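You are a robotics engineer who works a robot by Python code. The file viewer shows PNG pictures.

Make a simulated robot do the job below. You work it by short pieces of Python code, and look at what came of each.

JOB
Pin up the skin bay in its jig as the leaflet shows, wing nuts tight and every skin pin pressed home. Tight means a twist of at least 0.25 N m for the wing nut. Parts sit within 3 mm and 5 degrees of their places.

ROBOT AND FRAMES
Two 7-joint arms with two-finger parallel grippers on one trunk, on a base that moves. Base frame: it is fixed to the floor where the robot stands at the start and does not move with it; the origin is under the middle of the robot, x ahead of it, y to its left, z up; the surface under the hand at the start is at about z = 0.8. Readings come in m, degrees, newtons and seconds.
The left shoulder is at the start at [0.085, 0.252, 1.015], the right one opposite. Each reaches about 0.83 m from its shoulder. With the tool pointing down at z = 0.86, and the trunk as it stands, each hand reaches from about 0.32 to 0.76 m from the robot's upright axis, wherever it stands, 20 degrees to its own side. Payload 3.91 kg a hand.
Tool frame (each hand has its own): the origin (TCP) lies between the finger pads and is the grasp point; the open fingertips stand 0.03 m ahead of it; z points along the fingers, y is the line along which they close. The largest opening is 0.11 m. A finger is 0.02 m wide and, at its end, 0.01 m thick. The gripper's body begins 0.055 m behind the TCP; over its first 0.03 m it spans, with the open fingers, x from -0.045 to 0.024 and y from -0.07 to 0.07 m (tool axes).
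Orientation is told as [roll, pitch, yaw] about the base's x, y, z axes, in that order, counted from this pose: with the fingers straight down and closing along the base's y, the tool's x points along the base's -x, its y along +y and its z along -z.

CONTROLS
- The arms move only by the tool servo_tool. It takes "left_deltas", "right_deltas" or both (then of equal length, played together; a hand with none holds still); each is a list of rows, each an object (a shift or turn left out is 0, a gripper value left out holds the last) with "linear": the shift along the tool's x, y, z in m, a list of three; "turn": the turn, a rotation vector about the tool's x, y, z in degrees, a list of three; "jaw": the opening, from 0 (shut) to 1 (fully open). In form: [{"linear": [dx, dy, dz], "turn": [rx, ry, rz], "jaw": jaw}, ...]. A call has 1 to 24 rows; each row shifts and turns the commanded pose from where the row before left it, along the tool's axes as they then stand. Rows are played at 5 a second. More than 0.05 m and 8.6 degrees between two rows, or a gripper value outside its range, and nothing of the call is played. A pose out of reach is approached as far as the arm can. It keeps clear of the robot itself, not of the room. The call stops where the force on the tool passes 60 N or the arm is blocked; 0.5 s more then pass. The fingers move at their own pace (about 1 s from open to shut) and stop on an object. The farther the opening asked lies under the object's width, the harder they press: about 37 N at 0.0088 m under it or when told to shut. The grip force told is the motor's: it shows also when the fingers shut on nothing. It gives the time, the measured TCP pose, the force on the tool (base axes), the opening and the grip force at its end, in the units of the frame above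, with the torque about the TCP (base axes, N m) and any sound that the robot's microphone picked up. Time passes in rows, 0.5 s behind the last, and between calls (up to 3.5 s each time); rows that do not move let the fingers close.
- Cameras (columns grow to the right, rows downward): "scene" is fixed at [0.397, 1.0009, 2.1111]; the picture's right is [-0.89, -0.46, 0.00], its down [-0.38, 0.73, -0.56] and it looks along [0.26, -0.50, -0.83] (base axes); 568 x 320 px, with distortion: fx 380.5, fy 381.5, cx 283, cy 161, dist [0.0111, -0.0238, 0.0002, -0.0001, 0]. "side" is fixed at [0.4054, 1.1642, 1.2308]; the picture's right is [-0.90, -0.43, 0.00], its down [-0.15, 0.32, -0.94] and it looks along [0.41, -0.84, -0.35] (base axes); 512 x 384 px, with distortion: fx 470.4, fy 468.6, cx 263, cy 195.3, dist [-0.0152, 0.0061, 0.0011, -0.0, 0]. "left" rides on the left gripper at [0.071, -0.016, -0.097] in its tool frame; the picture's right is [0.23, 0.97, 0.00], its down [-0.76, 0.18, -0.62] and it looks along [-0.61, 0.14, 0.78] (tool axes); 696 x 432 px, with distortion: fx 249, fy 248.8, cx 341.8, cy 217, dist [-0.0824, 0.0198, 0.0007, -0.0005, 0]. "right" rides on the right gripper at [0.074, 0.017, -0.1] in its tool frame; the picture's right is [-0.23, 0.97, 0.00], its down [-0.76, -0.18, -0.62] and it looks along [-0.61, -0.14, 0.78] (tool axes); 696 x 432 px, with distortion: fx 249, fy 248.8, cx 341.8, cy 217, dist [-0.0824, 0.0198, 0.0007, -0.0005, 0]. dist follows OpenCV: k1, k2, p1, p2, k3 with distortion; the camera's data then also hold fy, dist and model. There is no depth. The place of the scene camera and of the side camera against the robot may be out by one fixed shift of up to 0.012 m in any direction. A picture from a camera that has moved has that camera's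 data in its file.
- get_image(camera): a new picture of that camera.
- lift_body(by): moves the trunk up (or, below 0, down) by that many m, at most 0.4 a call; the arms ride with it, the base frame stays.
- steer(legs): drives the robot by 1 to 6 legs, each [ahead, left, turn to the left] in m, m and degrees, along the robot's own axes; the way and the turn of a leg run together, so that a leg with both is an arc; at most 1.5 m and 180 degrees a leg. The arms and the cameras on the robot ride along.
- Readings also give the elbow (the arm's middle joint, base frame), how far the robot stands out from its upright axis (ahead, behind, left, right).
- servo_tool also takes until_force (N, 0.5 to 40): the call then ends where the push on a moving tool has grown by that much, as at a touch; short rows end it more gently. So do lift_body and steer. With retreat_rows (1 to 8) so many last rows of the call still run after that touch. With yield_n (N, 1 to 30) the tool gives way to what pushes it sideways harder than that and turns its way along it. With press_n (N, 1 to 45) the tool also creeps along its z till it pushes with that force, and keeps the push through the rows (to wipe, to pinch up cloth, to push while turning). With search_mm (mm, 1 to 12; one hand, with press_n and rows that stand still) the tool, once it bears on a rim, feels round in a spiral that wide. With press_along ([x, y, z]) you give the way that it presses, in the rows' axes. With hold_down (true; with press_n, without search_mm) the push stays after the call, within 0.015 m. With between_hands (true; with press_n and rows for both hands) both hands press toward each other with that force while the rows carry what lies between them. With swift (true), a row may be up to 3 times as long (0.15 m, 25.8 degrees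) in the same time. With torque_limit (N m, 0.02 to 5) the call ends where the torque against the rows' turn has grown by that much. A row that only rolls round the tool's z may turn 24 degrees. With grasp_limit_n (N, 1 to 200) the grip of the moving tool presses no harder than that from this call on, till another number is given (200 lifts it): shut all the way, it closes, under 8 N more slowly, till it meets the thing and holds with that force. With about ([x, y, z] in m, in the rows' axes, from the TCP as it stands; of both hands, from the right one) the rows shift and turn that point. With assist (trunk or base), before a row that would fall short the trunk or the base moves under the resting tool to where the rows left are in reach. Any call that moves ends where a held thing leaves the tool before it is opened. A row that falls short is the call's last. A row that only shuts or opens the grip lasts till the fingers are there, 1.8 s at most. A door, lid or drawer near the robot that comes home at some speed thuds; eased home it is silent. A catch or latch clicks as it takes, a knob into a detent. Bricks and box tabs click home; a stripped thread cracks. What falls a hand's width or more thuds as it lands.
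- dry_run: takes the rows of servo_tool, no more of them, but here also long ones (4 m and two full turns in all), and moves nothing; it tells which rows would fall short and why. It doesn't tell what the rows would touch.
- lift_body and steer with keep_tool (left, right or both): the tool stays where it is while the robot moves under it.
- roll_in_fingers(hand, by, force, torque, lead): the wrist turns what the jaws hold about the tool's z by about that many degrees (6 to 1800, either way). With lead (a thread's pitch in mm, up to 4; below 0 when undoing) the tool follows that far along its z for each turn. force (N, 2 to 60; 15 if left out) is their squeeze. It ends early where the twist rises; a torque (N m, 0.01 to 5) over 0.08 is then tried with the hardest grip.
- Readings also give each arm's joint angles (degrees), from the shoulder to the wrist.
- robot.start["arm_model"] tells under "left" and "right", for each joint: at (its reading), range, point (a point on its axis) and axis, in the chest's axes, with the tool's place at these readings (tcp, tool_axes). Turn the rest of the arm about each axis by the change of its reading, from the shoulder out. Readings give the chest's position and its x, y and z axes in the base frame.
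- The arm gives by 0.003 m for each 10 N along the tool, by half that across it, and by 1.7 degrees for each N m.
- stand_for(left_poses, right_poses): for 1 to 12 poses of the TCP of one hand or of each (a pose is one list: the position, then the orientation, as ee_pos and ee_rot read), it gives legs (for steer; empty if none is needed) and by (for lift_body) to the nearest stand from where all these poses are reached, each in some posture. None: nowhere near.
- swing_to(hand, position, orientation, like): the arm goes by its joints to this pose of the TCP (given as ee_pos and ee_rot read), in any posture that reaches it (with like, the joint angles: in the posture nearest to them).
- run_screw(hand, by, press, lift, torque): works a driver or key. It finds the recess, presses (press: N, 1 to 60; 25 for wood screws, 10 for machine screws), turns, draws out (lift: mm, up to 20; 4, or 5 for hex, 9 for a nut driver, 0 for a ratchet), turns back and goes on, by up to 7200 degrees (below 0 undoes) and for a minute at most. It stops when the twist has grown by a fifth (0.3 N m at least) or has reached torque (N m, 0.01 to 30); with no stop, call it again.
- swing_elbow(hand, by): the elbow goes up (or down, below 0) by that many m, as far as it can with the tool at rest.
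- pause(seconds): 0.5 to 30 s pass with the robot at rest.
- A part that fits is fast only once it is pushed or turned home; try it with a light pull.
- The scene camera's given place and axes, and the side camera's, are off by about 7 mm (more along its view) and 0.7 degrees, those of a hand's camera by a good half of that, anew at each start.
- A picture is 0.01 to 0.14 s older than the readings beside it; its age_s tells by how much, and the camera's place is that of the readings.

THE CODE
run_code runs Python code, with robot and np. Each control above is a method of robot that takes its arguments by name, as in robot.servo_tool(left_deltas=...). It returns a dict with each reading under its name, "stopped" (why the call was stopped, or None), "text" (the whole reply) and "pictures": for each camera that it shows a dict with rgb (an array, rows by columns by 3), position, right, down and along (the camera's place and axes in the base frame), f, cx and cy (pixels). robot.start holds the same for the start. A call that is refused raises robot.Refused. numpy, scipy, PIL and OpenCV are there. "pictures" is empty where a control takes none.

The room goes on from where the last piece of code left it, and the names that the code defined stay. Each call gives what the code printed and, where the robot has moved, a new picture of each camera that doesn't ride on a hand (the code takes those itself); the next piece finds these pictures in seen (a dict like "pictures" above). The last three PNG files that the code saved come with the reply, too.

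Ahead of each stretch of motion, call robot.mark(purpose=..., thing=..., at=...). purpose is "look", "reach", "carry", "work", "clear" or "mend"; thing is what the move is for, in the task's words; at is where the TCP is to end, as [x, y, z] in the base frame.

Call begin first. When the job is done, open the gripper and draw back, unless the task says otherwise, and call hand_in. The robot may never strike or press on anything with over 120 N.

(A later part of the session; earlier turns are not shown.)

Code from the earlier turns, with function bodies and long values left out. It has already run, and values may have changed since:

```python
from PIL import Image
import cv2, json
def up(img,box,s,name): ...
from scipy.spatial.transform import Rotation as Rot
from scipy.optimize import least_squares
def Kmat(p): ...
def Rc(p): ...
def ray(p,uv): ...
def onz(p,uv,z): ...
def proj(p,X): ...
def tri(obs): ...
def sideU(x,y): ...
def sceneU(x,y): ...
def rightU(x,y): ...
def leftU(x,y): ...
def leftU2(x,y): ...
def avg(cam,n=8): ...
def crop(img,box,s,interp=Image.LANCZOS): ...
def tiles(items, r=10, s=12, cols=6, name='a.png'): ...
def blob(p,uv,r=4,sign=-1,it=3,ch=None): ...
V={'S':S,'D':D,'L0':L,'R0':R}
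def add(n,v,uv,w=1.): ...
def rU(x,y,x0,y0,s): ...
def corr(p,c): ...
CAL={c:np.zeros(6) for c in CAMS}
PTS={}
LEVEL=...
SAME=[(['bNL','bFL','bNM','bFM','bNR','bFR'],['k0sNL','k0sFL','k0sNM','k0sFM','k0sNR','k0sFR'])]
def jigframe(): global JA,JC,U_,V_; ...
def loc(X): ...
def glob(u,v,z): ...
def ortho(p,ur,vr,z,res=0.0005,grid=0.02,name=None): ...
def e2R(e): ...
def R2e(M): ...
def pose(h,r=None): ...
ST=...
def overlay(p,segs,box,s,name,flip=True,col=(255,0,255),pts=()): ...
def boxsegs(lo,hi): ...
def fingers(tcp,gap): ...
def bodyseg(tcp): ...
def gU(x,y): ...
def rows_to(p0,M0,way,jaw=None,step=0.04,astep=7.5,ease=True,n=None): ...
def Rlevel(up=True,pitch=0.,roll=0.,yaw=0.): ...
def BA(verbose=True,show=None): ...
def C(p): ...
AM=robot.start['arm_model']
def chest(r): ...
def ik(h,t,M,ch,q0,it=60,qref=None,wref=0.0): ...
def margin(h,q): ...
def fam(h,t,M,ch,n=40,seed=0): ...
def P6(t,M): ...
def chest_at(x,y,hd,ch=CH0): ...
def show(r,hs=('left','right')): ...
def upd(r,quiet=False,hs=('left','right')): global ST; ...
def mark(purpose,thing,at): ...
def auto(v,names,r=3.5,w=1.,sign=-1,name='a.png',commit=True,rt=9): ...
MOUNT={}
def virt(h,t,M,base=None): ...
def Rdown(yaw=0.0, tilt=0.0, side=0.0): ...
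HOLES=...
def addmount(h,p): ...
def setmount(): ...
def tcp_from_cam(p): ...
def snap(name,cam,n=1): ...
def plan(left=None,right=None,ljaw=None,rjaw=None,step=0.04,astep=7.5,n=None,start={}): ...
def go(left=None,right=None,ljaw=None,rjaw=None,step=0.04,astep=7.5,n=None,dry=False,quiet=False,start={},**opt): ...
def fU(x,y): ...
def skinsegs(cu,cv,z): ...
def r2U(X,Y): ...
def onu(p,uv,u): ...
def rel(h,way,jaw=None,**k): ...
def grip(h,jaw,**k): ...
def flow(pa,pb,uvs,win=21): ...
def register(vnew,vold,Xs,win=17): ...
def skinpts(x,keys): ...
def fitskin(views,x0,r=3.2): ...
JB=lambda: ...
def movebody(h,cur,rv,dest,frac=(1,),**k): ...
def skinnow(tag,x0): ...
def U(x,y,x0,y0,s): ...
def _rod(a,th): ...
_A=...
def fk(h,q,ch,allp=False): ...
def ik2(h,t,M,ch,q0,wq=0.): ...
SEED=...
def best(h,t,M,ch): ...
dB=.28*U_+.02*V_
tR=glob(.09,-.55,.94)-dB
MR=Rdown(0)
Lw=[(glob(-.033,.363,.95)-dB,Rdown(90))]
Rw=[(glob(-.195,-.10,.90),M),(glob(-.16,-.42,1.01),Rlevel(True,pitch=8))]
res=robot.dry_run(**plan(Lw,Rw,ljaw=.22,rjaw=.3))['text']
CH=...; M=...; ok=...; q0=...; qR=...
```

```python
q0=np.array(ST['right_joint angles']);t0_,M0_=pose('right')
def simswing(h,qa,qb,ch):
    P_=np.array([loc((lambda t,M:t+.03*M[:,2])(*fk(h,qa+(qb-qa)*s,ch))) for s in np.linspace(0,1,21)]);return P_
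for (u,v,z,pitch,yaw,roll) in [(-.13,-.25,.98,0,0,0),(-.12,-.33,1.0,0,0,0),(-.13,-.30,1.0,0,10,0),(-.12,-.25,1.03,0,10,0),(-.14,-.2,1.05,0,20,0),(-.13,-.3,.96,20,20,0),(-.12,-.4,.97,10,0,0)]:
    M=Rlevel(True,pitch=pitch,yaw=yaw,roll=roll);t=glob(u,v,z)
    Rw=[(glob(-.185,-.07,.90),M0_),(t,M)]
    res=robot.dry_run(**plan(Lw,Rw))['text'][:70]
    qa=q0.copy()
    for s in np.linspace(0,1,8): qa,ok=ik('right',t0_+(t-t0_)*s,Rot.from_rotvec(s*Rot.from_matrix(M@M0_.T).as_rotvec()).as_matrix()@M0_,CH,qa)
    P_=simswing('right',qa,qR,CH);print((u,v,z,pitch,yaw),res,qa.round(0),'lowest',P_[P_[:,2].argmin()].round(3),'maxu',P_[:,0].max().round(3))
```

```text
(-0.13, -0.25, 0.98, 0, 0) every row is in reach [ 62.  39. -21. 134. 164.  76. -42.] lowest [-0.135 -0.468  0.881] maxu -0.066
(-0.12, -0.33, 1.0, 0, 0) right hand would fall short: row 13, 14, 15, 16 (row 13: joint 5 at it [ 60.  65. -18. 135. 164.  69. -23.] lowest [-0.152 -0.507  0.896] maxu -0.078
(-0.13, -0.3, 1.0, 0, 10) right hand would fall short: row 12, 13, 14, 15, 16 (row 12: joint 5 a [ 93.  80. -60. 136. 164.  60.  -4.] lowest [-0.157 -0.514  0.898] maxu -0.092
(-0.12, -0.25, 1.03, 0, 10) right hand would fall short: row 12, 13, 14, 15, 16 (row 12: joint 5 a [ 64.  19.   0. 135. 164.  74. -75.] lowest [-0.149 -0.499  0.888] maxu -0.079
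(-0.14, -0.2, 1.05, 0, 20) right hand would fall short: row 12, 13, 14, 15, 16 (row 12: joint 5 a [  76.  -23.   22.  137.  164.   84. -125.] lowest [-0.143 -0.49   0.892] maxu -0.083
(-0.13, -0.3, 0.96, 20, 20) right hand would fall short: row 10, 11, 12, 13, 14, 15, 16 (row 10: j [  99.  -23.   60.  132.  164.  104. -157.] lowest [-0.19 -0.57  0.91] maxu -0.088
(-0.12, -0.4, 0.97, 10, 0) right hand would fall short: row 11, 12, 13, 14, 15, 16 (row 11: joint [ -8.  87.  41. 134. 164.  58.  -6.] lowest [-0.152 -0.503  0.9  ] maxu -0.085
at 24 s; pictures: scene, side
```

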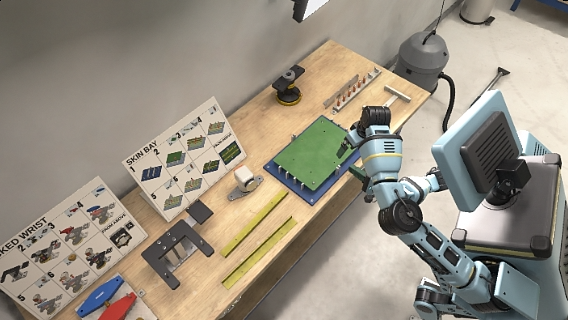

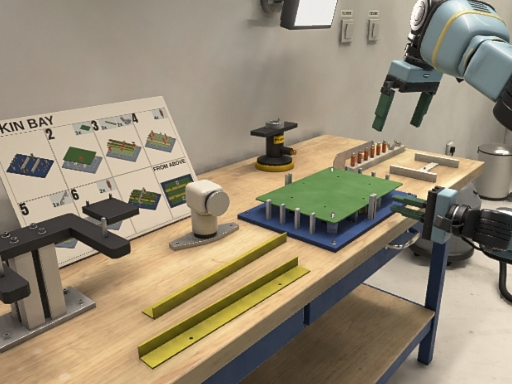

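```python
Rw=[(glob(-.185,-.07,.90),M0_),(glob(-.13,-.25,.98),Rlevel(True))]
mark('reach','far stringer',glob(-.033,.363,.836))
r=go(Lw,Rw,ljaw=.22,rjaw=.3)
q0=np.array(ST['right_joint angles']);CH=chest(ST)
tR=glob(.09,-.55,.95)-dB
qR,ok=ik2('right',tR,MR,CH,qR,wq=.3);print(qR.round(0),ok)
P_=simswing('right',q0,qR,CH);print(P_[::2].round(3))
if P_[:,2].min()>.868:
    mark('reach','wing nut',tR)
    r=upd(robot.swing_to(hand='right',position=list(map(float,tR)),orientation=list(map(float,R2e(MR))),like=list(map(float,qR))))
```

```text
t=28.2 stop=None
 left: loc[-0.3127  0.3425  0.9508] rot[0.1, -0.1, 74.5] F[-0.5, -0.4, 0.2] M[0.01, 0.01, -0.02] gap 0.0241 grip 0.0 q[137.9, 49.4, -87.2, 91.4, -81.2, 102.6, -62.5]
 right: loc[-0.1291 -0.2493  0.9795] rot[90.0, 0.0, -105.5] F[0.1, 0.3, 0.0] M[0.0, 0.01, 0.0] gap 0.0327 grip 0.1 q[56.6, 18.2, -7.4, 133.4, 164.0, 70.0, -64.1]
 left joints allow a turn about the tool's z of: [110.0, -230.0]
 right joints allow a turn about the tool's z of: [240.0, -130.0]
[ 24. 101.  20.  86. 101. -99.  15.] True
[[-0.099 -0.248  0.98 ]
 [-0.078 -0.291  1.007]
 [-0.07  -0.314  1.031]
 [-0.069 -0.318  1.041]
 [-0.072 -0.314  1.032]
 [-0.077 -0.314  1.001]
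 [-0.086 -0.331  0.957]
 [-0.101 -0.37   0.914]
 [-0.123 -0.431  0.886]
 [-0.154 -0.503  0.886]
 [-0.19  -0.57   0.92 ]]
t=33.1 stop=None
 left: loc[-0.3128  0.343   0.9505] rot[0.1, -0.1, 74.5] F[-0.2, -1.3, -1.6] M[0.01, -0.01, 0.0] gap 0.0241 grip 0.1 q[137.0, 49.5, -87.3, 91.4, -81.6, 102.1, -62.6]
 right: loc[-0.1901 -0.5704  0.9501] rot[-0.1, 0.0, -15.4] F[-0.9, -0.2, -0.7] M[0.02, 0.02, -0.01] gap 0.0327 grip 0.0 q[23.1, 100.7, 20.5, 86.1, 99.8, -99.2, 15.3]
at 33 s; pictures: scene, side
```

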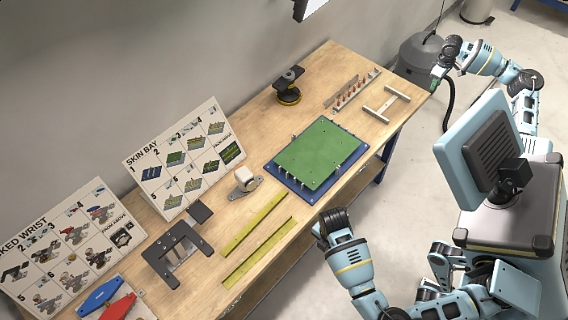

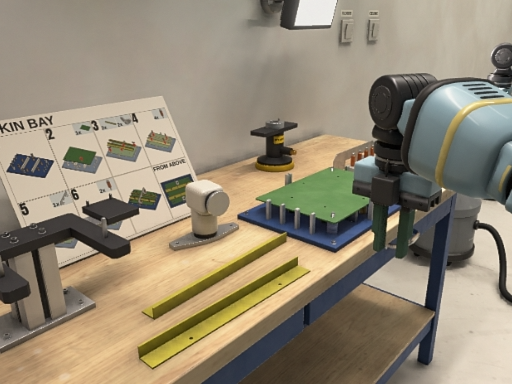

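```python
hd=np.radians(ST['robot x, y, heading'][2])
leg=[float(dB[0]*np.cos(hd)+dB[1]*np.sin(hd)),float(-dB[0]*np.sin(hd)+dB[1]*np.cos(hd)),0]
mark('reach','far stringer',glob(-.033,.363,.836))
r=upd(robot.steer(legs=[leg]));print(r['robot x, y, heading'],r['chest position'])
snap('L9','left',3);snap('R9','right',4)
Image.fromarray(crop(V['L9']['rgb'][::-1,::-1],(0,0,696,432),2)).save('a.png')
Image.fromarray(crop(V['R9']['rgb'][::-1,::-1],(0,0,696,432),2)).save('b.png')
```

```text
t=35.4 stop=None
 left: loc[-0.0374  0.3614  0.9509] rot[0.2, -0.1, 74.5] F[0.2, 0.0, 1.1] M[-0.01, 0.0, 0.0] gap 0.0241 grip 0.1 q[137.0, 49.5, -87.3, 91.4, -81.6, 102.1, -62.6]
 right: loc[ 0.0853 -0.5496  0.9493] rot[-0.1, -0.1, -15.2] F[-0.3, -0.6, -0.1] M[0.0, 0.02, -0.01] gap 0.0327 grip 0.0 q[22.9, 100.8, 20.4, 86.0, 99.9, -99.0, 15.2]
[0.22, 0.1666, 0.0] [0.2883, 0.1668, 1.0325]
at 35 s; pictures: scene, side, a.png, b.png
```

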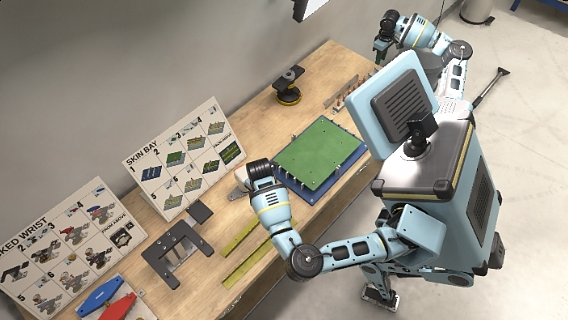

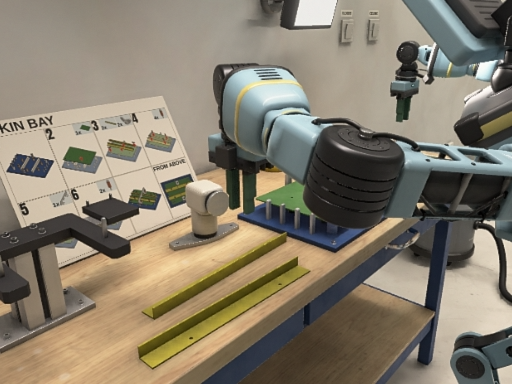

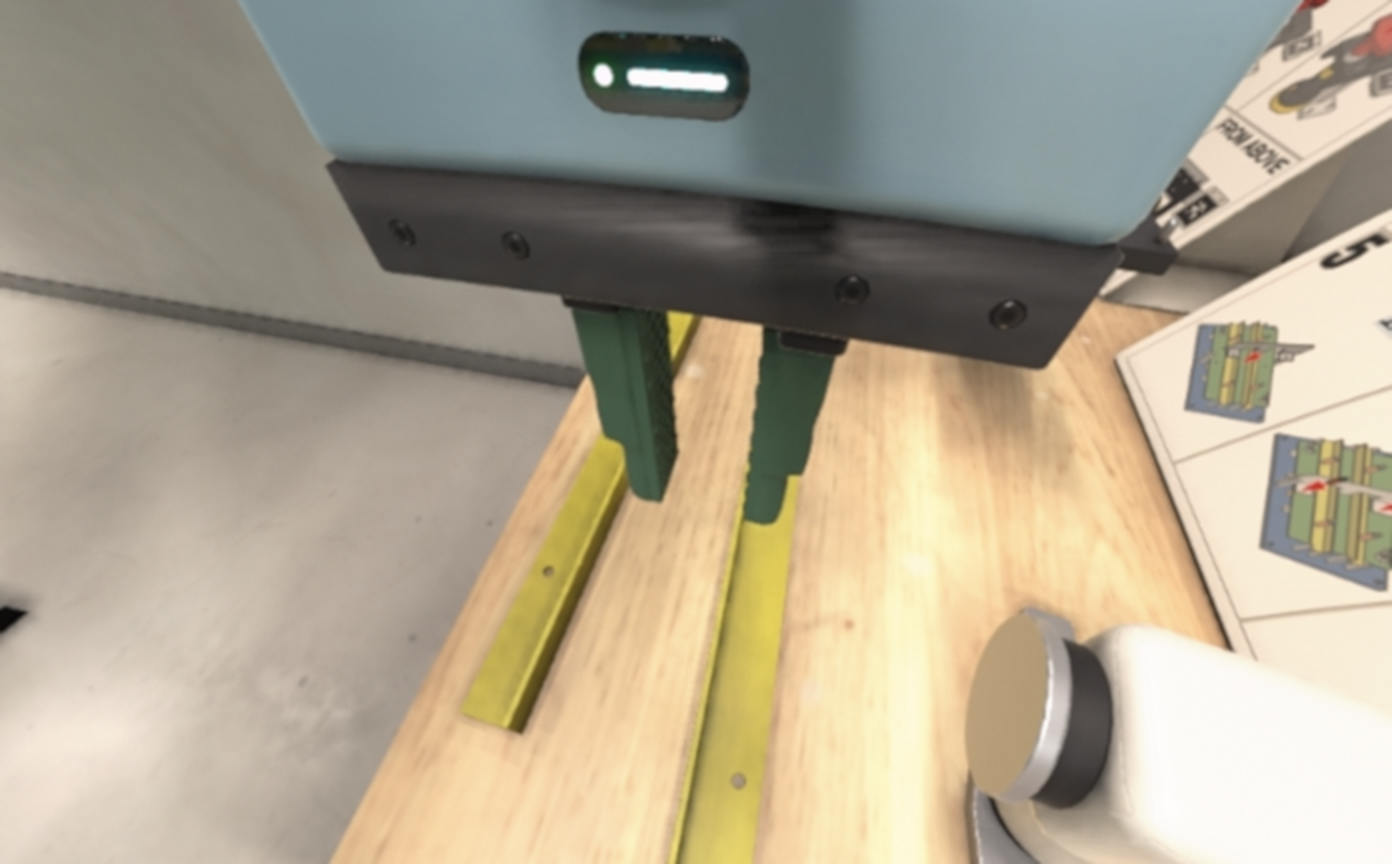

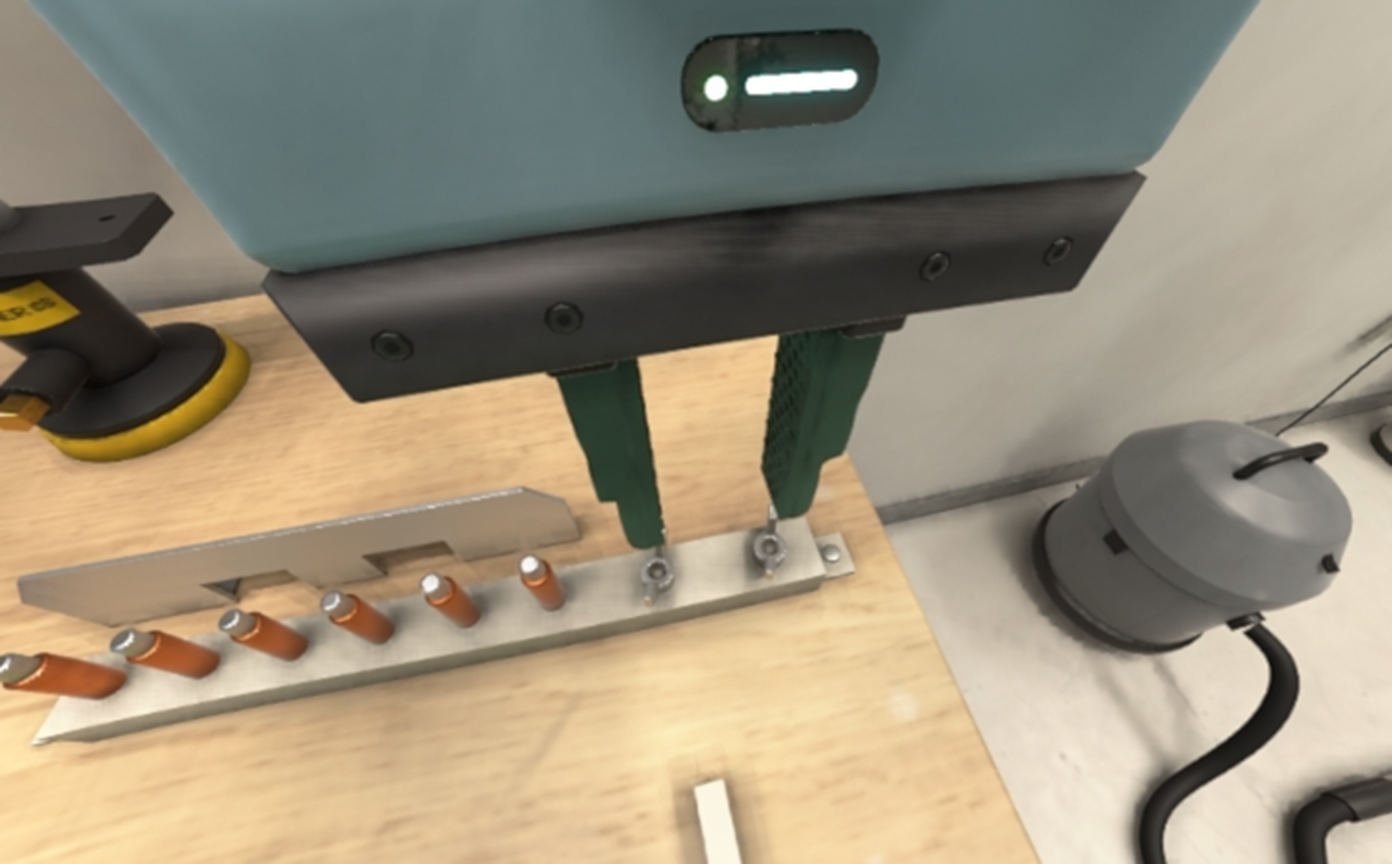

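```python
Image.fromarray(np.rot90(crop(V['L9']['rgb'][::-1,::-1],(580,145,696,305),8),1)).save('a.png')
add('hFR','L9',blob(V['L9'],fU(738,780),6,ch=(.5,.5,-1)));add('hNR','L9',blob(V['L9'],fU(548,571),5,ch=(.5,.5,-1)))
for n,xy in {'pin2':(124,640),'pin3':(231,622),'pin4':(333,601),'pin5':(432,583),'pin6':(531,564)}.items(): add(n,'R9',fU(*xy),.3)
add('hNR','D8',blob(V['D8'],U(1084,450,125,220,7),3));add('hNL','D8',blob(V['D8'],U(462,827,125,220,7),3))
BA(show=['hNL','hNR','hFL','hFR','pin2','pin3','pin4','pin5','pin6','bNL','bFR','k0sNM'])
def strsegs(cu,cv,yaw,z,sg,H=.018,T=.002,W=.032,e=.010):
    # cu: line of the holes; sg=+1: flange away from the robot
    Q=Rot.from_euler('z',yaw,degrees=True).as_matrix()
    sgm=boxsegs((-(W-e),-.175,-T),(e,.175,0))+boxsegs((-(W-e),-.175,-T),(-(W-e)+T,.175,H-T))
    f=lambda a:glob(*(np.array([cu,cv,z])+Q@(a*[sg,1,1])))
    return [(f(a),f(b)) for a,b in sgm]
STR={}
for k,sg in(('F',1),('N',-1)):
    a,b=loc(PTS['h%sL'%k]),loc(PTS['h%sR'%k]);c=(a+b)/2;STR[k]=(c[0],c[1],np.degrees(np.arctan2(-(a-b)[0],(a-b)[1])),c[2],sg);print(k,STR[k],np.linalg.norm(a-b))
sg=strsegs(*STR['F'])+strsegs(*STR['N'])
overlay(C('D8'),sg,(125,220,325,380),7,'b.png',flip=False)
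overlay(C('L9'),sg,(210,200,440,432),5,'c.png')
```

```text
scene [-10.4  -0.3 -16.7] [ 0.53 -0.51  0.38] sd [8.3 8.2 4.5] [0.3  0.31 0.17]
side [ -1.3 -11.5   9.6] [-0.19  0.42  0.56] sd [1.8 2.4 2.8] [0.12 0.1  0.11]
left [ -0.3  -5.5 -13. ] [-0.29 -0.03 -0.25] sd [0.3 0.5 0.6] [0.1  0.07 0.06]
right [ 1.7  1.1 -1.6] [-0.19  0.31  0.07] sd [0.3 0.5 0.6] [0.1  0.08 0.07]
L0 [-0.2  0.3 -0.6] [-0.13 -0.03  0.01]
L1 [ 0.1 -0.2 -0. ] [0.06 0.03 0.02]
L2 [ 0.4 -0.1  0.2] [-0.01  0.02  0.02]
L9 [ 0.2 -0.2 -0.2] [0.05 0.04 0.01]
R0 [-0.2  0.1 -0.2] [-0.05 -0.    0.02]
R1 [ 0.  -0.2  0.2] [ 0.06  0.02 -0.02]
R2 [-0.3 -0.2 -0.1] [ 0.02 -0.06 -0.03]
R9 [0.1 0.  0. ] [-0.   -0.    0.01]
bFR [ 0.046  -0.0999  0.8423] [0.6 0.4 0.7] {'S': 0.1, 'D': 0.3, 'L0': 0.2, 'R0': 0.5, 'L1': 0.0, 'L2': 0.4}
bNL [-0.0461  0.1001  0.8422] [0.6 0.4 0.8] {'S': 0.2, 'D': 0.3, 'L0': 0.1, 'R0': 0.5, 'L1': 0.2, 'L2': 0.1}
hFL [-0.0144  0.4901  0.8018] [1. 1. 1.] {'S': 0.1, 'L0': 0.0, 'L2': 0.0}
hFR [-0.0076  0.2911  0.8018] [0.6 0.5 1. ] {'L2': 0.2, 'S': 0.7, 'L9': 0.1}
hNL [-0.1189  0.5591  0.8018] [0.9 1.  1. ] {'S': 0.1, 'L0': 0.1, 'D': 0.1, 'D8': 0.1}
hNR [-0.1253  0.3606  0.8019] [0.6 0.6 0.9] {'S': 0.4, 'L0': 0.1, 'L1': 0.1, 'L2': 0.2, 'L9': 0.1, 'D8': 0.3}
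k0sNM [-0.1364 -0.4438  0.8274] [0.5 0.5 0.6] {'D': 0.2, 'R0': 0.1, 'R1': 0.0, 'R2': 0.1}
pin2 [ 0.1062 -0.3189  0.8613] [0.9 0.7 0.8] {'D': 0.2, 'L0': 0.1, 'R9': 0.2}
pin3 [ 0.1057 -0.3593  0.8613] [0.9 0.7 0.8] {'D': 0.4, 'L0': 0.4, 'R0': 0.3, 'R9': 0.6}
pin4 [ 0.1062 -0.3992  0.8613] [0.9 0.6 0.7] {'D': 0.1, 'L0': 0.3, 'R0': 0.5, 'R2': 0.8, 'R9': 0.3}
pin5 [ 0.106  -0.4394  0.8613] [0.8 0.6 0.7] {'D': 0.2, 'L0': 0.1, 'R0': 0.4, 'R2': 0.6, 'R9': 0.1}
pin6 [ 0.106  -0.4794  0.8613] [0.9 0.7 0.7] {'D': 0.1, 'L0': 0.2, 'R0': 0.5, 'R2': 0.5, 'R9': 0.3}
cost 69.08081493485696 JC [0.7162 0.1144 0.8422] -15.439965720192367
F (np.float64(-0.011020521006379033), np.float64(0.3906052359517767), np.float64(1.9509762293142434), np.float64(0.8018185899790753), 1) 0.1991439324539435
N (np.float64(-0.12210611836307583), np.float64(0.4598260816153063), np.float64(-1.8454044185246599), np.float64(0.8018460613518656), -1) 0.1986338879871476
at 35 s; pictures: a.png, b.png, c.png
```

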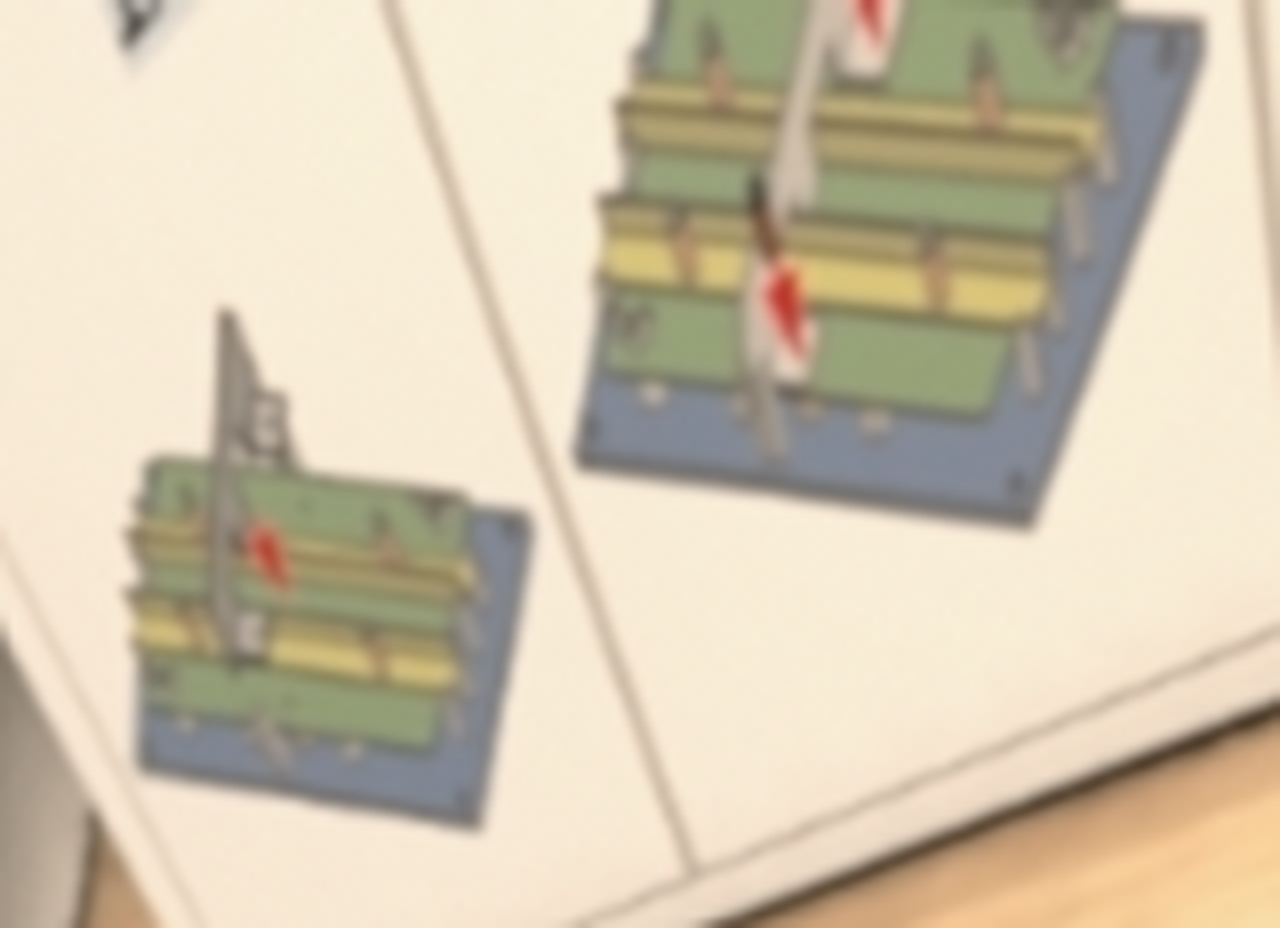

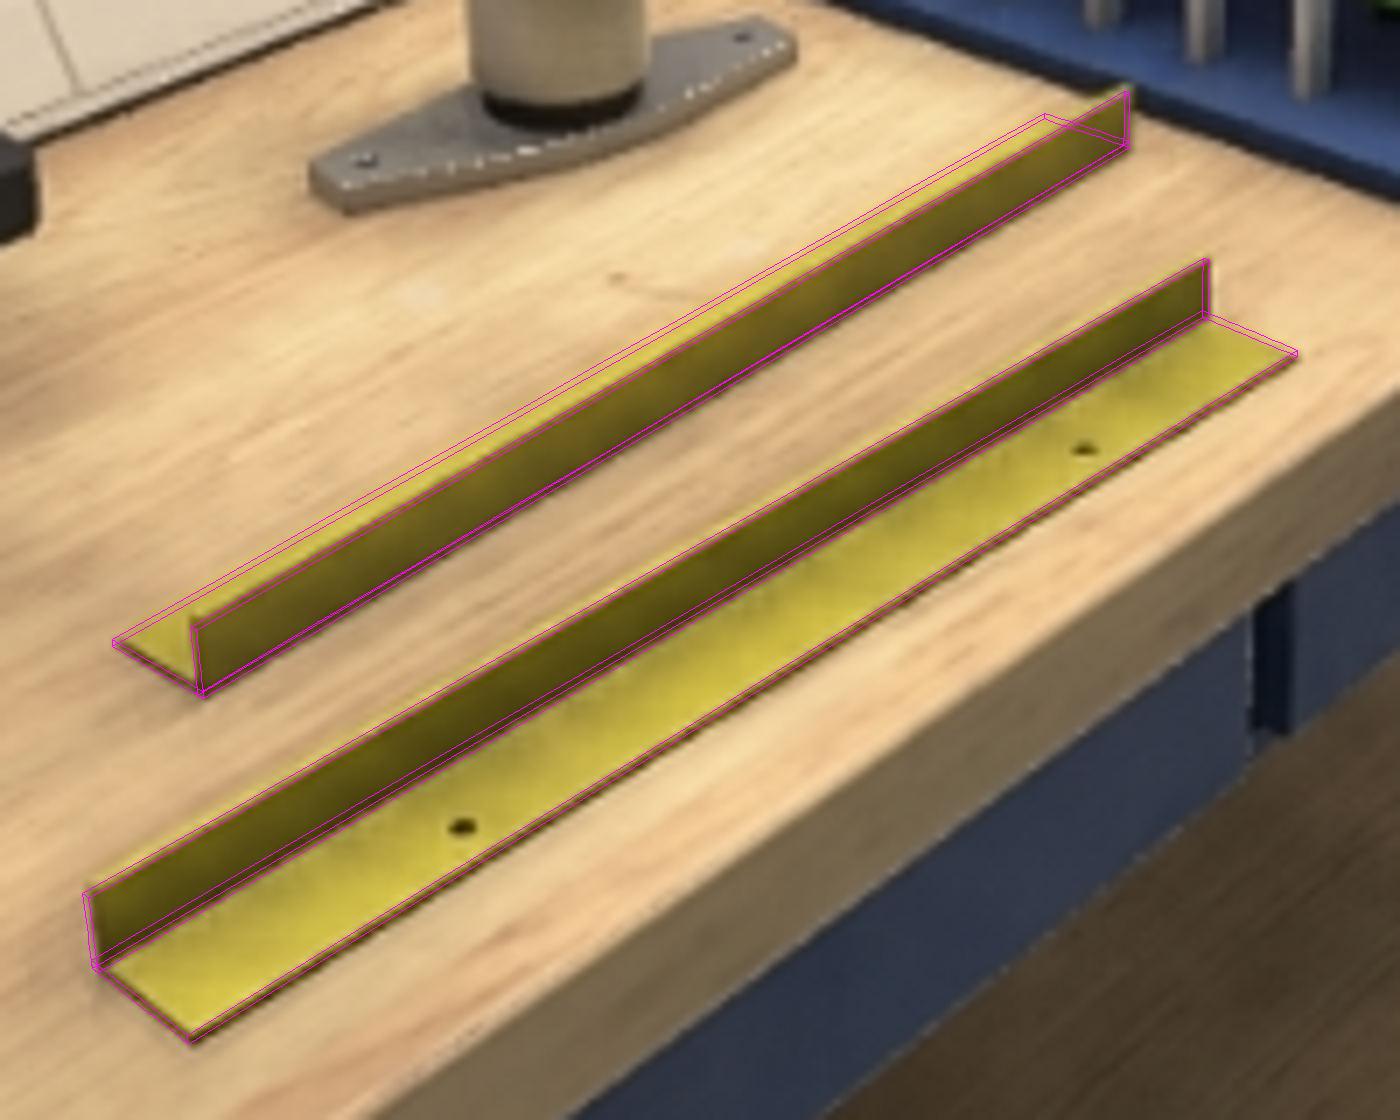

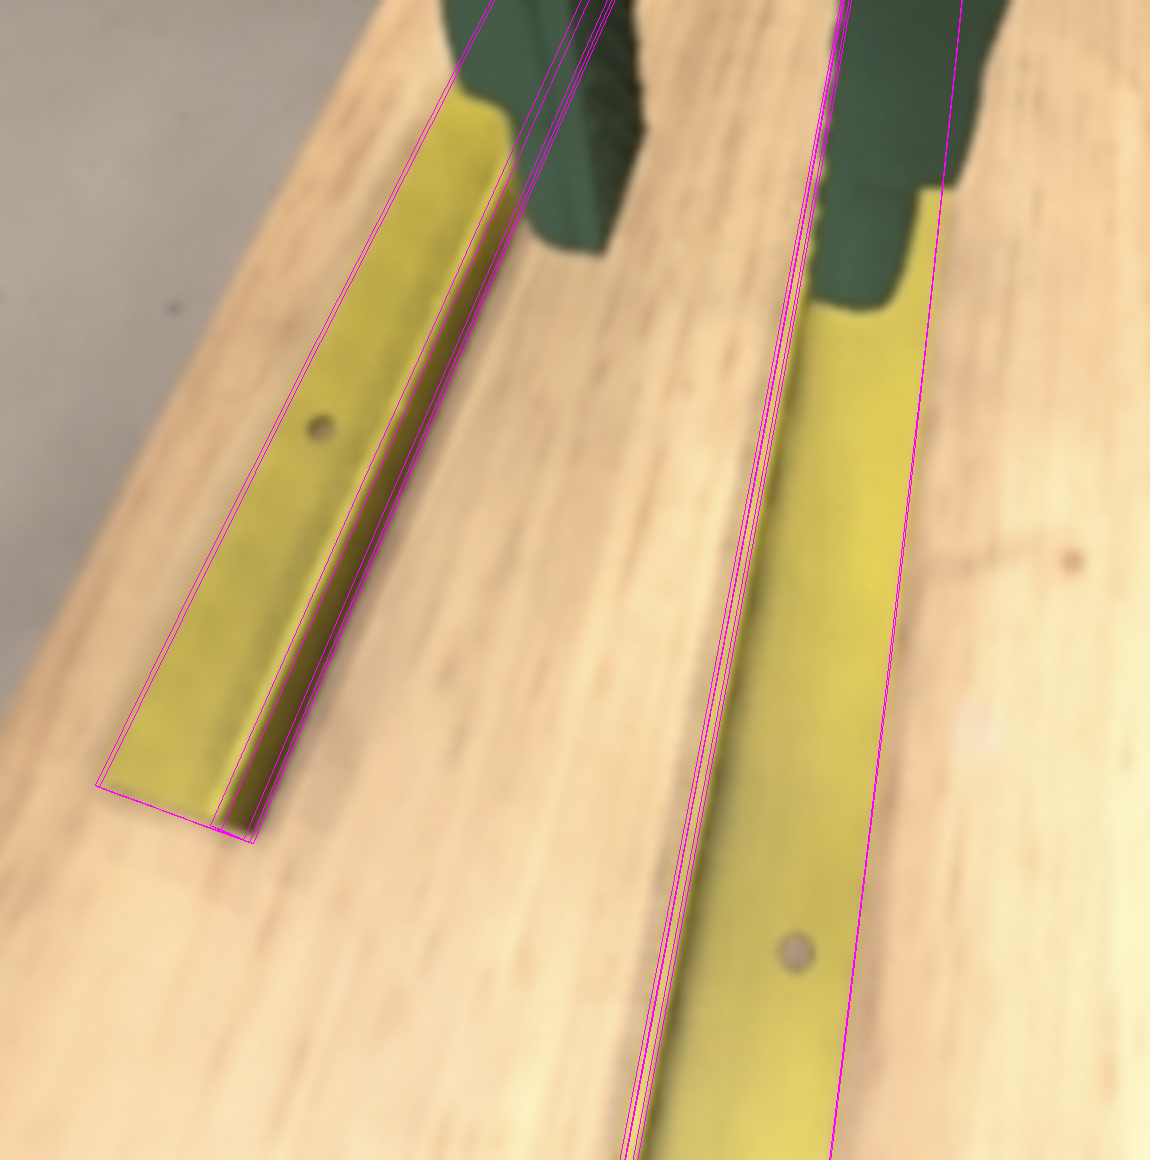

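```python
def strgrip(k):
    cu,cv,yaw,z,sg=STR[k];Q=Rot.from_euler('z',yaw,degrees=True).as_matrix()
    p=np.array([cu,cv,z])+Q@[-sg*.021,-.025,.034];return glob(*p),Rdown(90+yaw)
tg,Mg_=strgrip('F');print(loc(tg))
mark('reach','far stringer',tg)
r=go(left=[(tg+[0,0,.04],Mg_),(tg,Mg_)],step=.025)
snap('L10','left',2)
overlay(C('L10'),strsegs(*STR['F'],H=.02),(200,140,500,432),4,'a.png')
print(loc(V['L10']['tcp'][0]))
```

```text
[-0.0312  0.3649  0.8358]
t=37.2 stop=None
 left: loc[-0.0307  0.3667  0.8356] rot[0.1, -0.3, 76.6] F[0.1, 1.3, 0.4] M[0.02, 0.0, 0.04] gap 0.0241 grip 0.0 q[125.2, 50.8, -90.3, 93.0, -89.7, 90.5, -61.4]
 left joints allow a turn about the tool's z of: [110.0, -230.0]
[-0.0304  0.3672  0.8339]
at 37 s; pictures: scene, side, a.png
```

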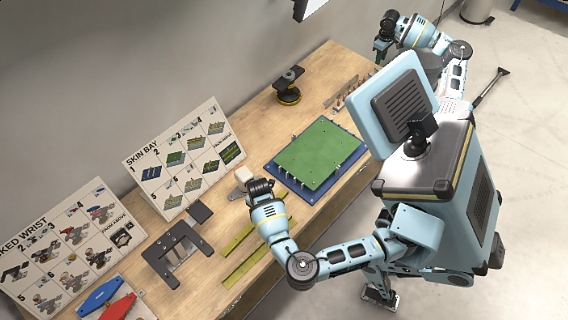

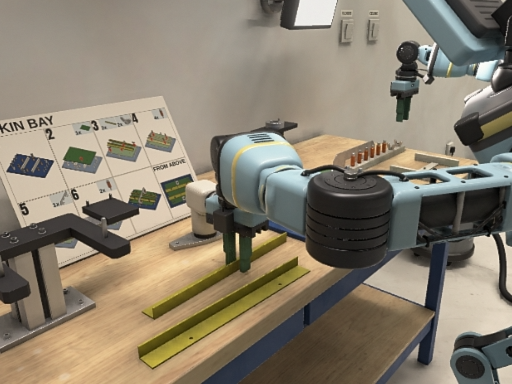

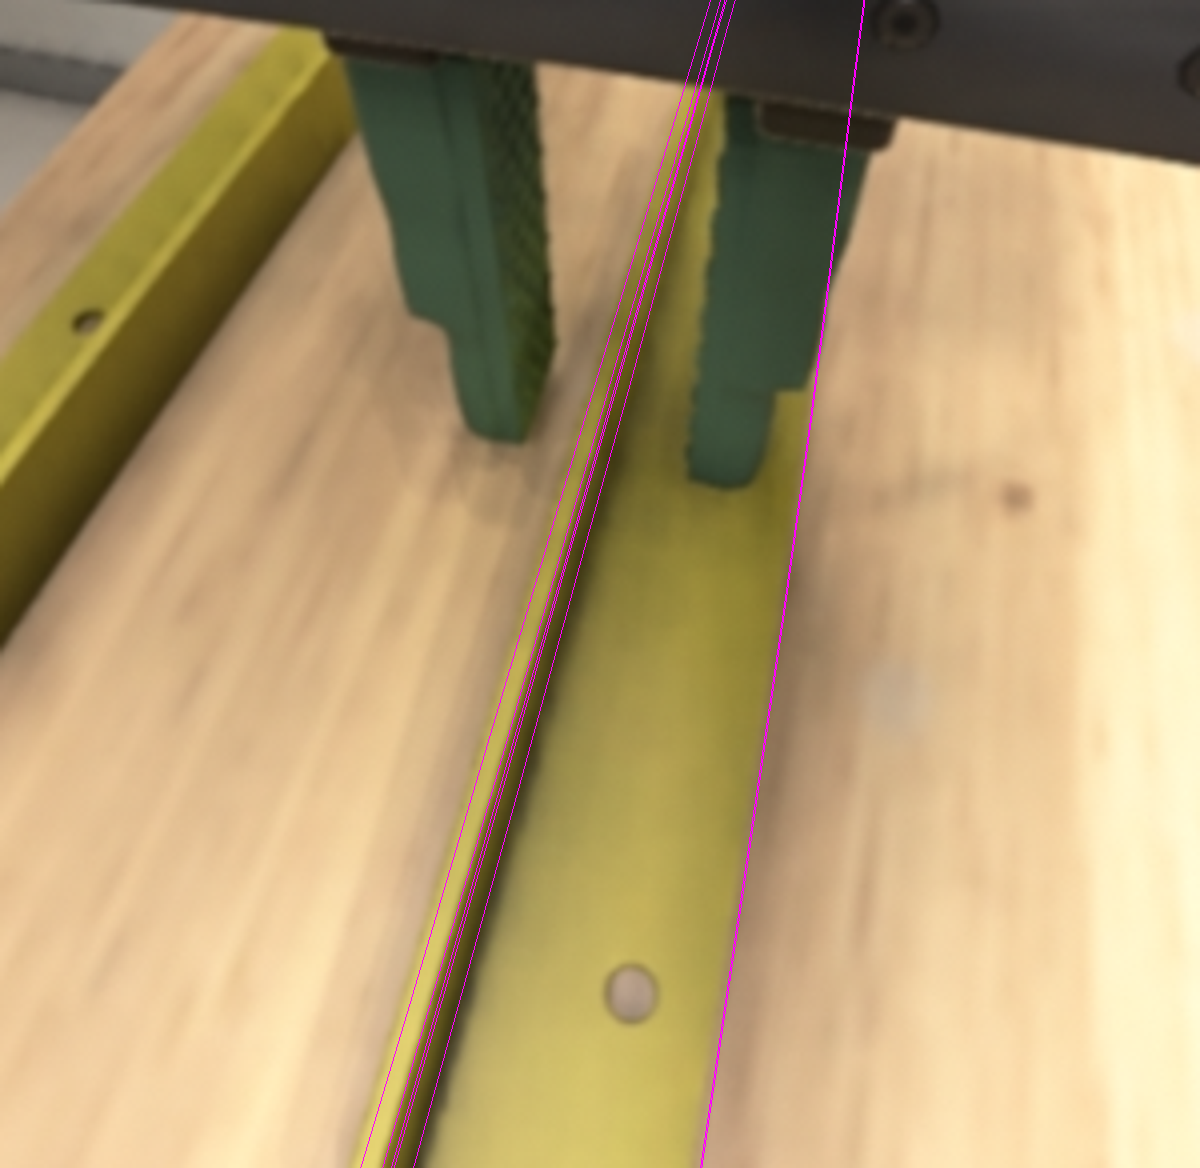

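```python
r=grip('left',0)
snap('L11','left',1)
mark('carry','far stringer',glob(.025,-.023,.881))
t,M=pose('left');c=loc(t)
M90=Rdown(90)
way=[(glob(c[0],c[1],.885),M),(glob(c[0]+.004,c[1]-.04,.918),M),(glob(.018,.10,.918),M90),(glob(.025,-.023,.899),M90)]
r=go(left=way,step=.035)
snap('L12','left',3);snap('S12','scene',2);snap('D12','side',2)
Image.fromarray(crop(V['L12']['rgb'][::-1,::-1],(0,100,696,432),2)).save('a.png')
```

```text
t=37.8 stop=None
 left: loc[-0.0306  0.3667  0.8357] rot[0.1, -0.3, 76.6] F[-0.6, -0.8, 0.4] M[0.0, -0.03, 0.07] gap 0.0023 grip 36.6 q[125.3, 50.8, -90.3, 93.0, -89.7, 90.5, -61.4]
 left joints allow a turn about the tool's z of: [110.0, -230.0]
t=41.2 stop=None
 left: loc[ 0.0233 -0.0264  0.8985] rot[-0.2, 0.3, 74.3] F[0.5, -0.9, -1.2] M[-0.02, 0.03, -0.01] gap 0.0023 grip 37.5 q[131.2, -2.5, -87.7, 73.9, -84.0, 93.3, -29.2]
 left joints allow a turn about the tool's z of: [140.0, -200.0]
at 41 s; pictures: scene, side, a.png
```

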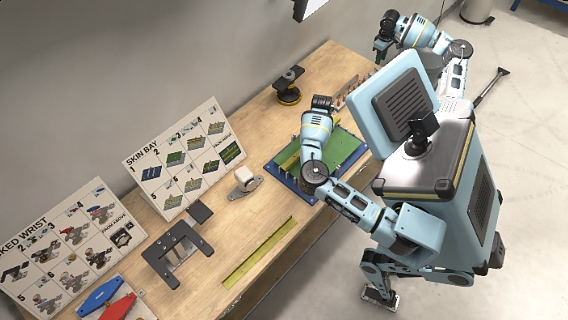

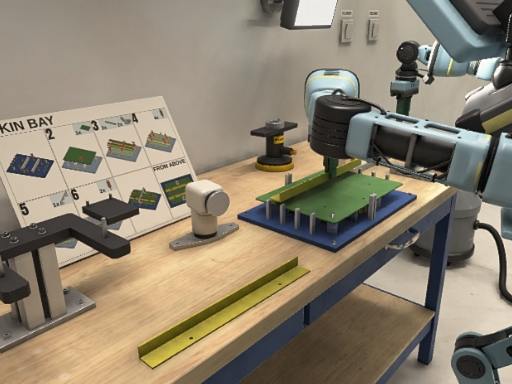

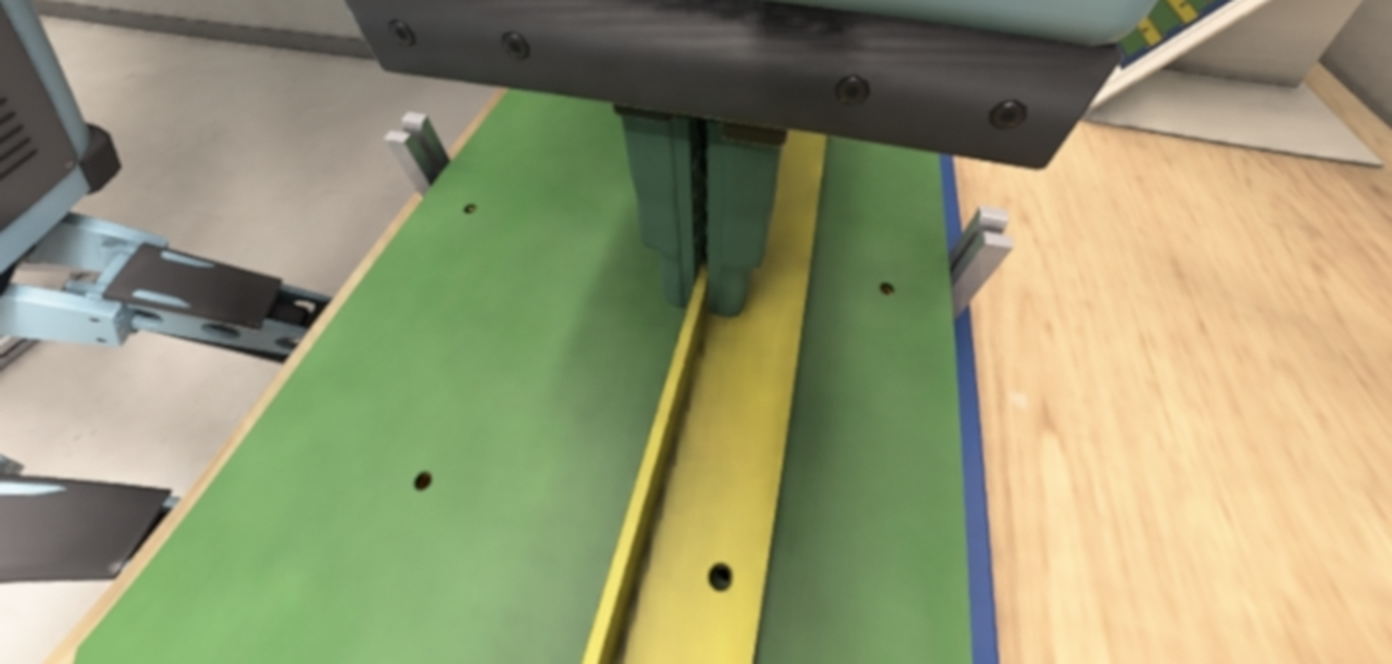

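```python
from scipy import ndimage as ndi
def hole(p,uv,r=8,ch=(0,1,0),lev=.4,ret=False):
    g=p['rgb'].astype(float)@np.array(ch,float);u,v=uv;s=5
    for _ in range(2):
        W=int(2*r*s)+1;M=np.array([[1/s,0,u-r],[0,1/s,v-r]])
        t=cv2.warpAffine(g,M,(W,W),flags=cv2.INTER_CUBIC|cv2.WARP_INVERSE_MAP,borderMode=cv2.BORDER_REPLICATE)
        yy,xx=np.mgrid[0:W,0:W]/s-r;rr=np.hypot(xx,yy);ring=(rr>r*.8)&(rr<=r)
        A=np.c_[np.ones(ring.sum()),xx[ring],yy[ring]];co=np.linalg.lstsq(A,t[ring],rcond=None)[0]
        d=(co[0]+co[1]*xx+co[2]*yy-t)*(rr<r*.9);pk=d.max()
        m=ndi.binary_fill_holes(d>lev*pk);lab,n=ndi.label(m)
        k=1+np.argmax([(lab==i+1).sum() for i in range(n)]);m=lab==k
        pts=np.c_[xx[m],yy[m]].astype(np.float32);hull=cv2.convexHull(pts);mo=cv2.moments(hull)
        u+=mo['m10']/mo['m00'];v+=mo['m01']/mo['m00']
    return ((u,v),2*np.sqrt(mo['m00']/np.pi)) if ret else (u,v)
NOM=dict(HOLES)
for k in('sNL','sFL','sNR','sFR','sNM','sFM'): PTS['j'+k]=glob(NOM[k][0],NOM[k][1]+.0003,.847)
LEVEL.append(['j'+k for k in('sNL','sFL','sNR','sFR','sNM','sFM')])
SAME.append((['j'+k for k in('sNL','sFL','sNR','sFR','sNM','sFM')],['k0'+k for k in('sNL','sFL','sNR','sFR','sNM','sFM')]))
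it=[]
for k in('sNL','sFL','sNR','sFR','sNM','sFM'):
    uv=hole(V['L8'],proj(C('L2'),PTS['j'+k])[0],4.5);add('j'+k,'L2',uv);it.append((k,V['L8'],uv))
for k in('sNL','sFL','sNM','sFM'):
    uv=blob(V['D8'],proj(C('D8'),PTS['j'+k])[0],3);add('j'+k,'D8',uv,.7)
for k in('sNR','sNM','sFM'):
    u0=proj(C('L12'),PTS['j'+k])[0];uv=hole(V['L12'],u0,10);add('j'+k,'L12',uv);it.append((k+str((uv-u0).round(1)),V['L12'],uv))
for n,(v,ch) in {'hFR':('L10',(.3,1,-1.5)),'hNR':('L10',(.3,1,-1))}.items():
    u0=proj(C(v),PTS[n])[0];uv=hole(V[v],u0,13 if n=='hFR' else 6.5,ch,.3);it.append((n+str((uv-u0).round(1)),V[v],uv))
    if n=='hFR': add(n,v,uv)
for n,xy in {'fNL':(413,118),'fNR':(396,137),'fFL':(993,215),'fFR':(997,241)}.items(): add(n,'L12',rU(*xy,0,100,2),.3)
tiles(it,r=12,s=7,cols=8)
BA(show=['jsNL','jsFL','jsNR','jsFR','jsNM','jsFM','hFR','fNL','fNR','fFL','fFR','bFR'])
```

```text
scene [ -9.6  -0.7 -18.3] [ 0.51 -0.55  0.35] sd [8.3 8.2 4.4] [0.3  0.31 0.17]
side [ -0.3 -12.5   7.6] [-0.22  0.34  0.59] sd [1.7 2.2 2.6] [0.11 0.09 0.11]
left [ -0.2  -5.7 -13.3] [-0.35  0.02 -0.25] sd [0.3 0.5 0.5] [0.09 0.06 0.06]
right [ 1.6  1.  -1.9] [-0.24  0.35  0.08] sd [0.3 0.4 0.6] [0.1  0.08 0.07]
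L0 [-0.2  0.3 -0.6] [-0.14 -0.04 -0.02]
L1 [ 0.1 -0.1 -0. ] [ 0.05  0.03 -0.  ]
L10 [-0.2 -0.3 -0.2] [ 0.03 -0.02 -0.01]
L12 [ 0.5 -0.3  0. ] [0.05 0.05 0.05]
L2 [ 0.6 -0.   0.2] [-0.02  0.03  0.01]
L9 [0.2 0.  0. ] [-0.01  0.04  0.02]
R0 [-0.1  0.2 -0.2] [-0.06 -0.    0.01]
R1 [ 0.1 -0.2  0.2] [ 0.06  0.03 -0.02]
R2 [-0.3 -0.2 -0.1] [ 0.03 -0.06 -0.03]
R9 [0.1 0.1 0.1] [-0.02 -0.    0.02]
bFR [ 0.046  -0.1     0.8426] [0.5 0.4 0.7] {'S': 0.1, 'D': 0.3, 'L0': 0.2, 'R0': 0.5, 'L1': 0.1, 'L2': 0.4}
fFL [0.1184 0.0254 0.8693] [0.8 0.7 0.8] {'L0': 0.2, 'R0': 0.3, 'D': 0.1, 'L2': 0.1, 'L12': 0.5}
fFR [0.1185 0.0139 0.8693] [0.8 0.7 0.8] {'L0': 0.2, 'R0': 0.4, 'D': 0.3, 'L2': 0.2, 'L12': 0.7}
fNL [-0.1187  0.0263  0.8693] [0.6 0.6 0.8] {'S': 0.0, 'D': 0.3, 'L0': 0.2, 'L2': 0.3, 'L12': 0.7}
fNR [-0.1187  0.014   0.8693] [0.6 0.6 0.8] {'S': 0.1, 'L0': 0.5, 'L2': 0.2, 'L12': 1.0}
hFR [-0.008   0.2911  0.8024] [0.4 0.4 0.9] {'L2': 0.2, 'S': 0.7, 'L9': 0.1, 'L10': 0.1}
jsFL [0.0464 0.1002 0.8469] [0.6 0.5 0.7] {'L2': 0.1, 'D8': 0.1}
jsFM [0.0864 0.0004 0.847 ] [0.5 0.4 0.7] {'L2': 0.3, 'D8': 0.5, 'L12': 0.2}
jsFR [ 0.0464 -0.0997  0.8469] [0.6 0.5 0.7] {'L2': 0.2}
jsNL [-0.0457  0.1005  0.8469] [0.5 0.4 0.7] {'L2': 0.1, 'D8': 0.3}
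jsNM [-0.0856  0.0005  0.8469] [0.4 0.4 0.7] {'L2': 0.1, 'D8': 0.1, 'L12': 0.1}
jsNR [-0.0455 -0.0996  0.8469] [0.4 0.4 0.7] {'L2': 0.3, 'L12': 0.1}
cost 78.13204092208052 JC [0.7164 0.1149 0.8425] -15.401539208122308
at 41 s; pictures: a.png
```

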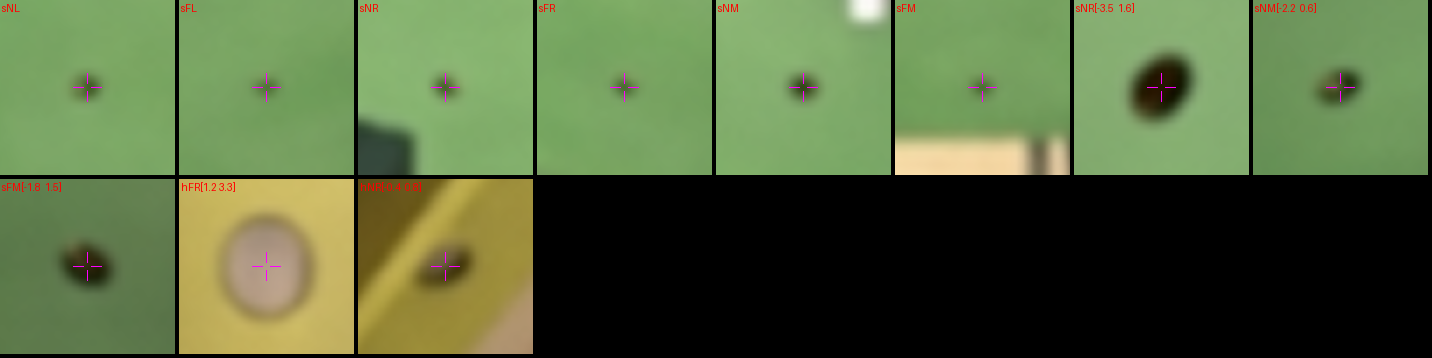

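```python
def tcpC(q):
    # true tool pose from a corrected camera
    h=q['cam'];c=CAL[h];Rm=MOUNT[h][1]@Rot.from_rotvec(c[3:]).as_matrix();pm=MOUNT[h][0]+MOUNT[h][1]@c[:3]
    M=Rc(q)@Rm.T;return q['position']-M@pm,M
def edgeu(q,z,u0,vs,half=.003,ch=(1,0,0),sign=None,along='v'):
    """position across of an edge that runs along v (or along u) in the plane z"""
    g=q['rgb'].astype(np.float32)@np.array(ch,np.float32);out=[]
    ds=np.arange(-half,half,.00005)
    for v in vs:
        prof=0
        for dv in(-.001,0,.001):
            X=np.array([glob(u0+d,v+dv,z) if along=='v' else glob(v+dv,u0+d,z) for d in ds]);uv=proj(q,X).astype(np.float32)
            prof=prof+cv2.remap(g,uv[:,0][None],uv[:,1][None],cv2.INTER_CUBIC)[0]
        gr=ndi.gaussian_filter1d(prof,6,order=1);gr=np.abs(gr) if sign is None else gr*sign
        i=gr.argmax();w=np.clip(gr-.6*gr[i],0,None)*(np.abs(ds-ds[i])<.0008)
        out.append(u0+(w*ds).sum()/w.sum())
    return np.array(out)
def fixcam(v,keys,r=10):
    q=C(v);it=[];uvs=[]
    for k in keys:
        u0=proj(q,PTS[k])[0];uv=hole(V[v],u0,r);uvs.append(uv);it.append((k+str((uv-u0).round(1)),V[v],uv))
    X=np.array([PTS[k] for k in keys])
    s=least_squares(lambda c:np.r_[((proj(corr(q,c),X)-uvs)/.3).ravel(),c[:3]/.0008,c[3:]/np.radians(.12)],np.zeros(6),x_scale=1e-3)
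    print('cam fix',(s.x[:3]*1e3).round(1),np.degrees(s.x[3:]).round(2),'res px',(s.fun[:2*len(keys)]*.3).round(1))
    return corr(q,s.x),it
def strnow(q,sg,dz,vs=np.arange(-.11,-.02,.01)):
    t,M=tcpC(q);c=loc(t);zf=c[2]-dz
    u0=proj(q,glob(c[0]+sg*.021,c[1]-.076,zf))[0];uv=hole(q,u0,15,(.5,1,-.5),.3);hp=loc(onz(q,uv,zf))
    e=edgeu(q,zf,hp[0]+sg*.010,vs,ch=(1,0,0));co=np.polyfit(vs,e,1)
    yaw=-np.degrees(co[0]);print('tcp',c,'hole',hp,'edge-hole',np.polyval(co,hp[1])-hp[0],'yaw',yaw.round(2),'edge rms',np.std(e-np.polyval(co,vs)).round(5))
    return hp,yaw,('str',q,uv)
dzF=tcpC(C('L10'))[0][2]-PTS['hFR'][2];print(dzF)
q=C('L12');hp,yaw,it=strnow(q,1,dzF)
print('target',loc(PTS['jsFR']),loc(PTS['jsFL']))
cen=hp+.1*np.array([-np.sin(np.radians(yaw)),np.cos(np.radians(yaw)),0])
overlay(C('D12'),strsegs(cen[0],cen[1],yaw,cen[2],1,H=.02),(235,140,425,245),7,'b.png',flip=False)
overlay(q,strsegs(cen[0],cen[1],yaw,cen[2],1,H=.02),(200,140,500,432),4,'a.png')
```

```text
0.031359754082355806
tcp [ 0.0247 -0.0263  0.8995] hole [ 0.0449 -0.1024  0.8681] edge-hole 0.010098112211139293 yaw -0.18 edge rms 3e-05
target [ 0.0464 -0.0997  0.8469] [0.0464 0.1002 0.8469]
at 41 s; pictures: b.png, a.png
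```

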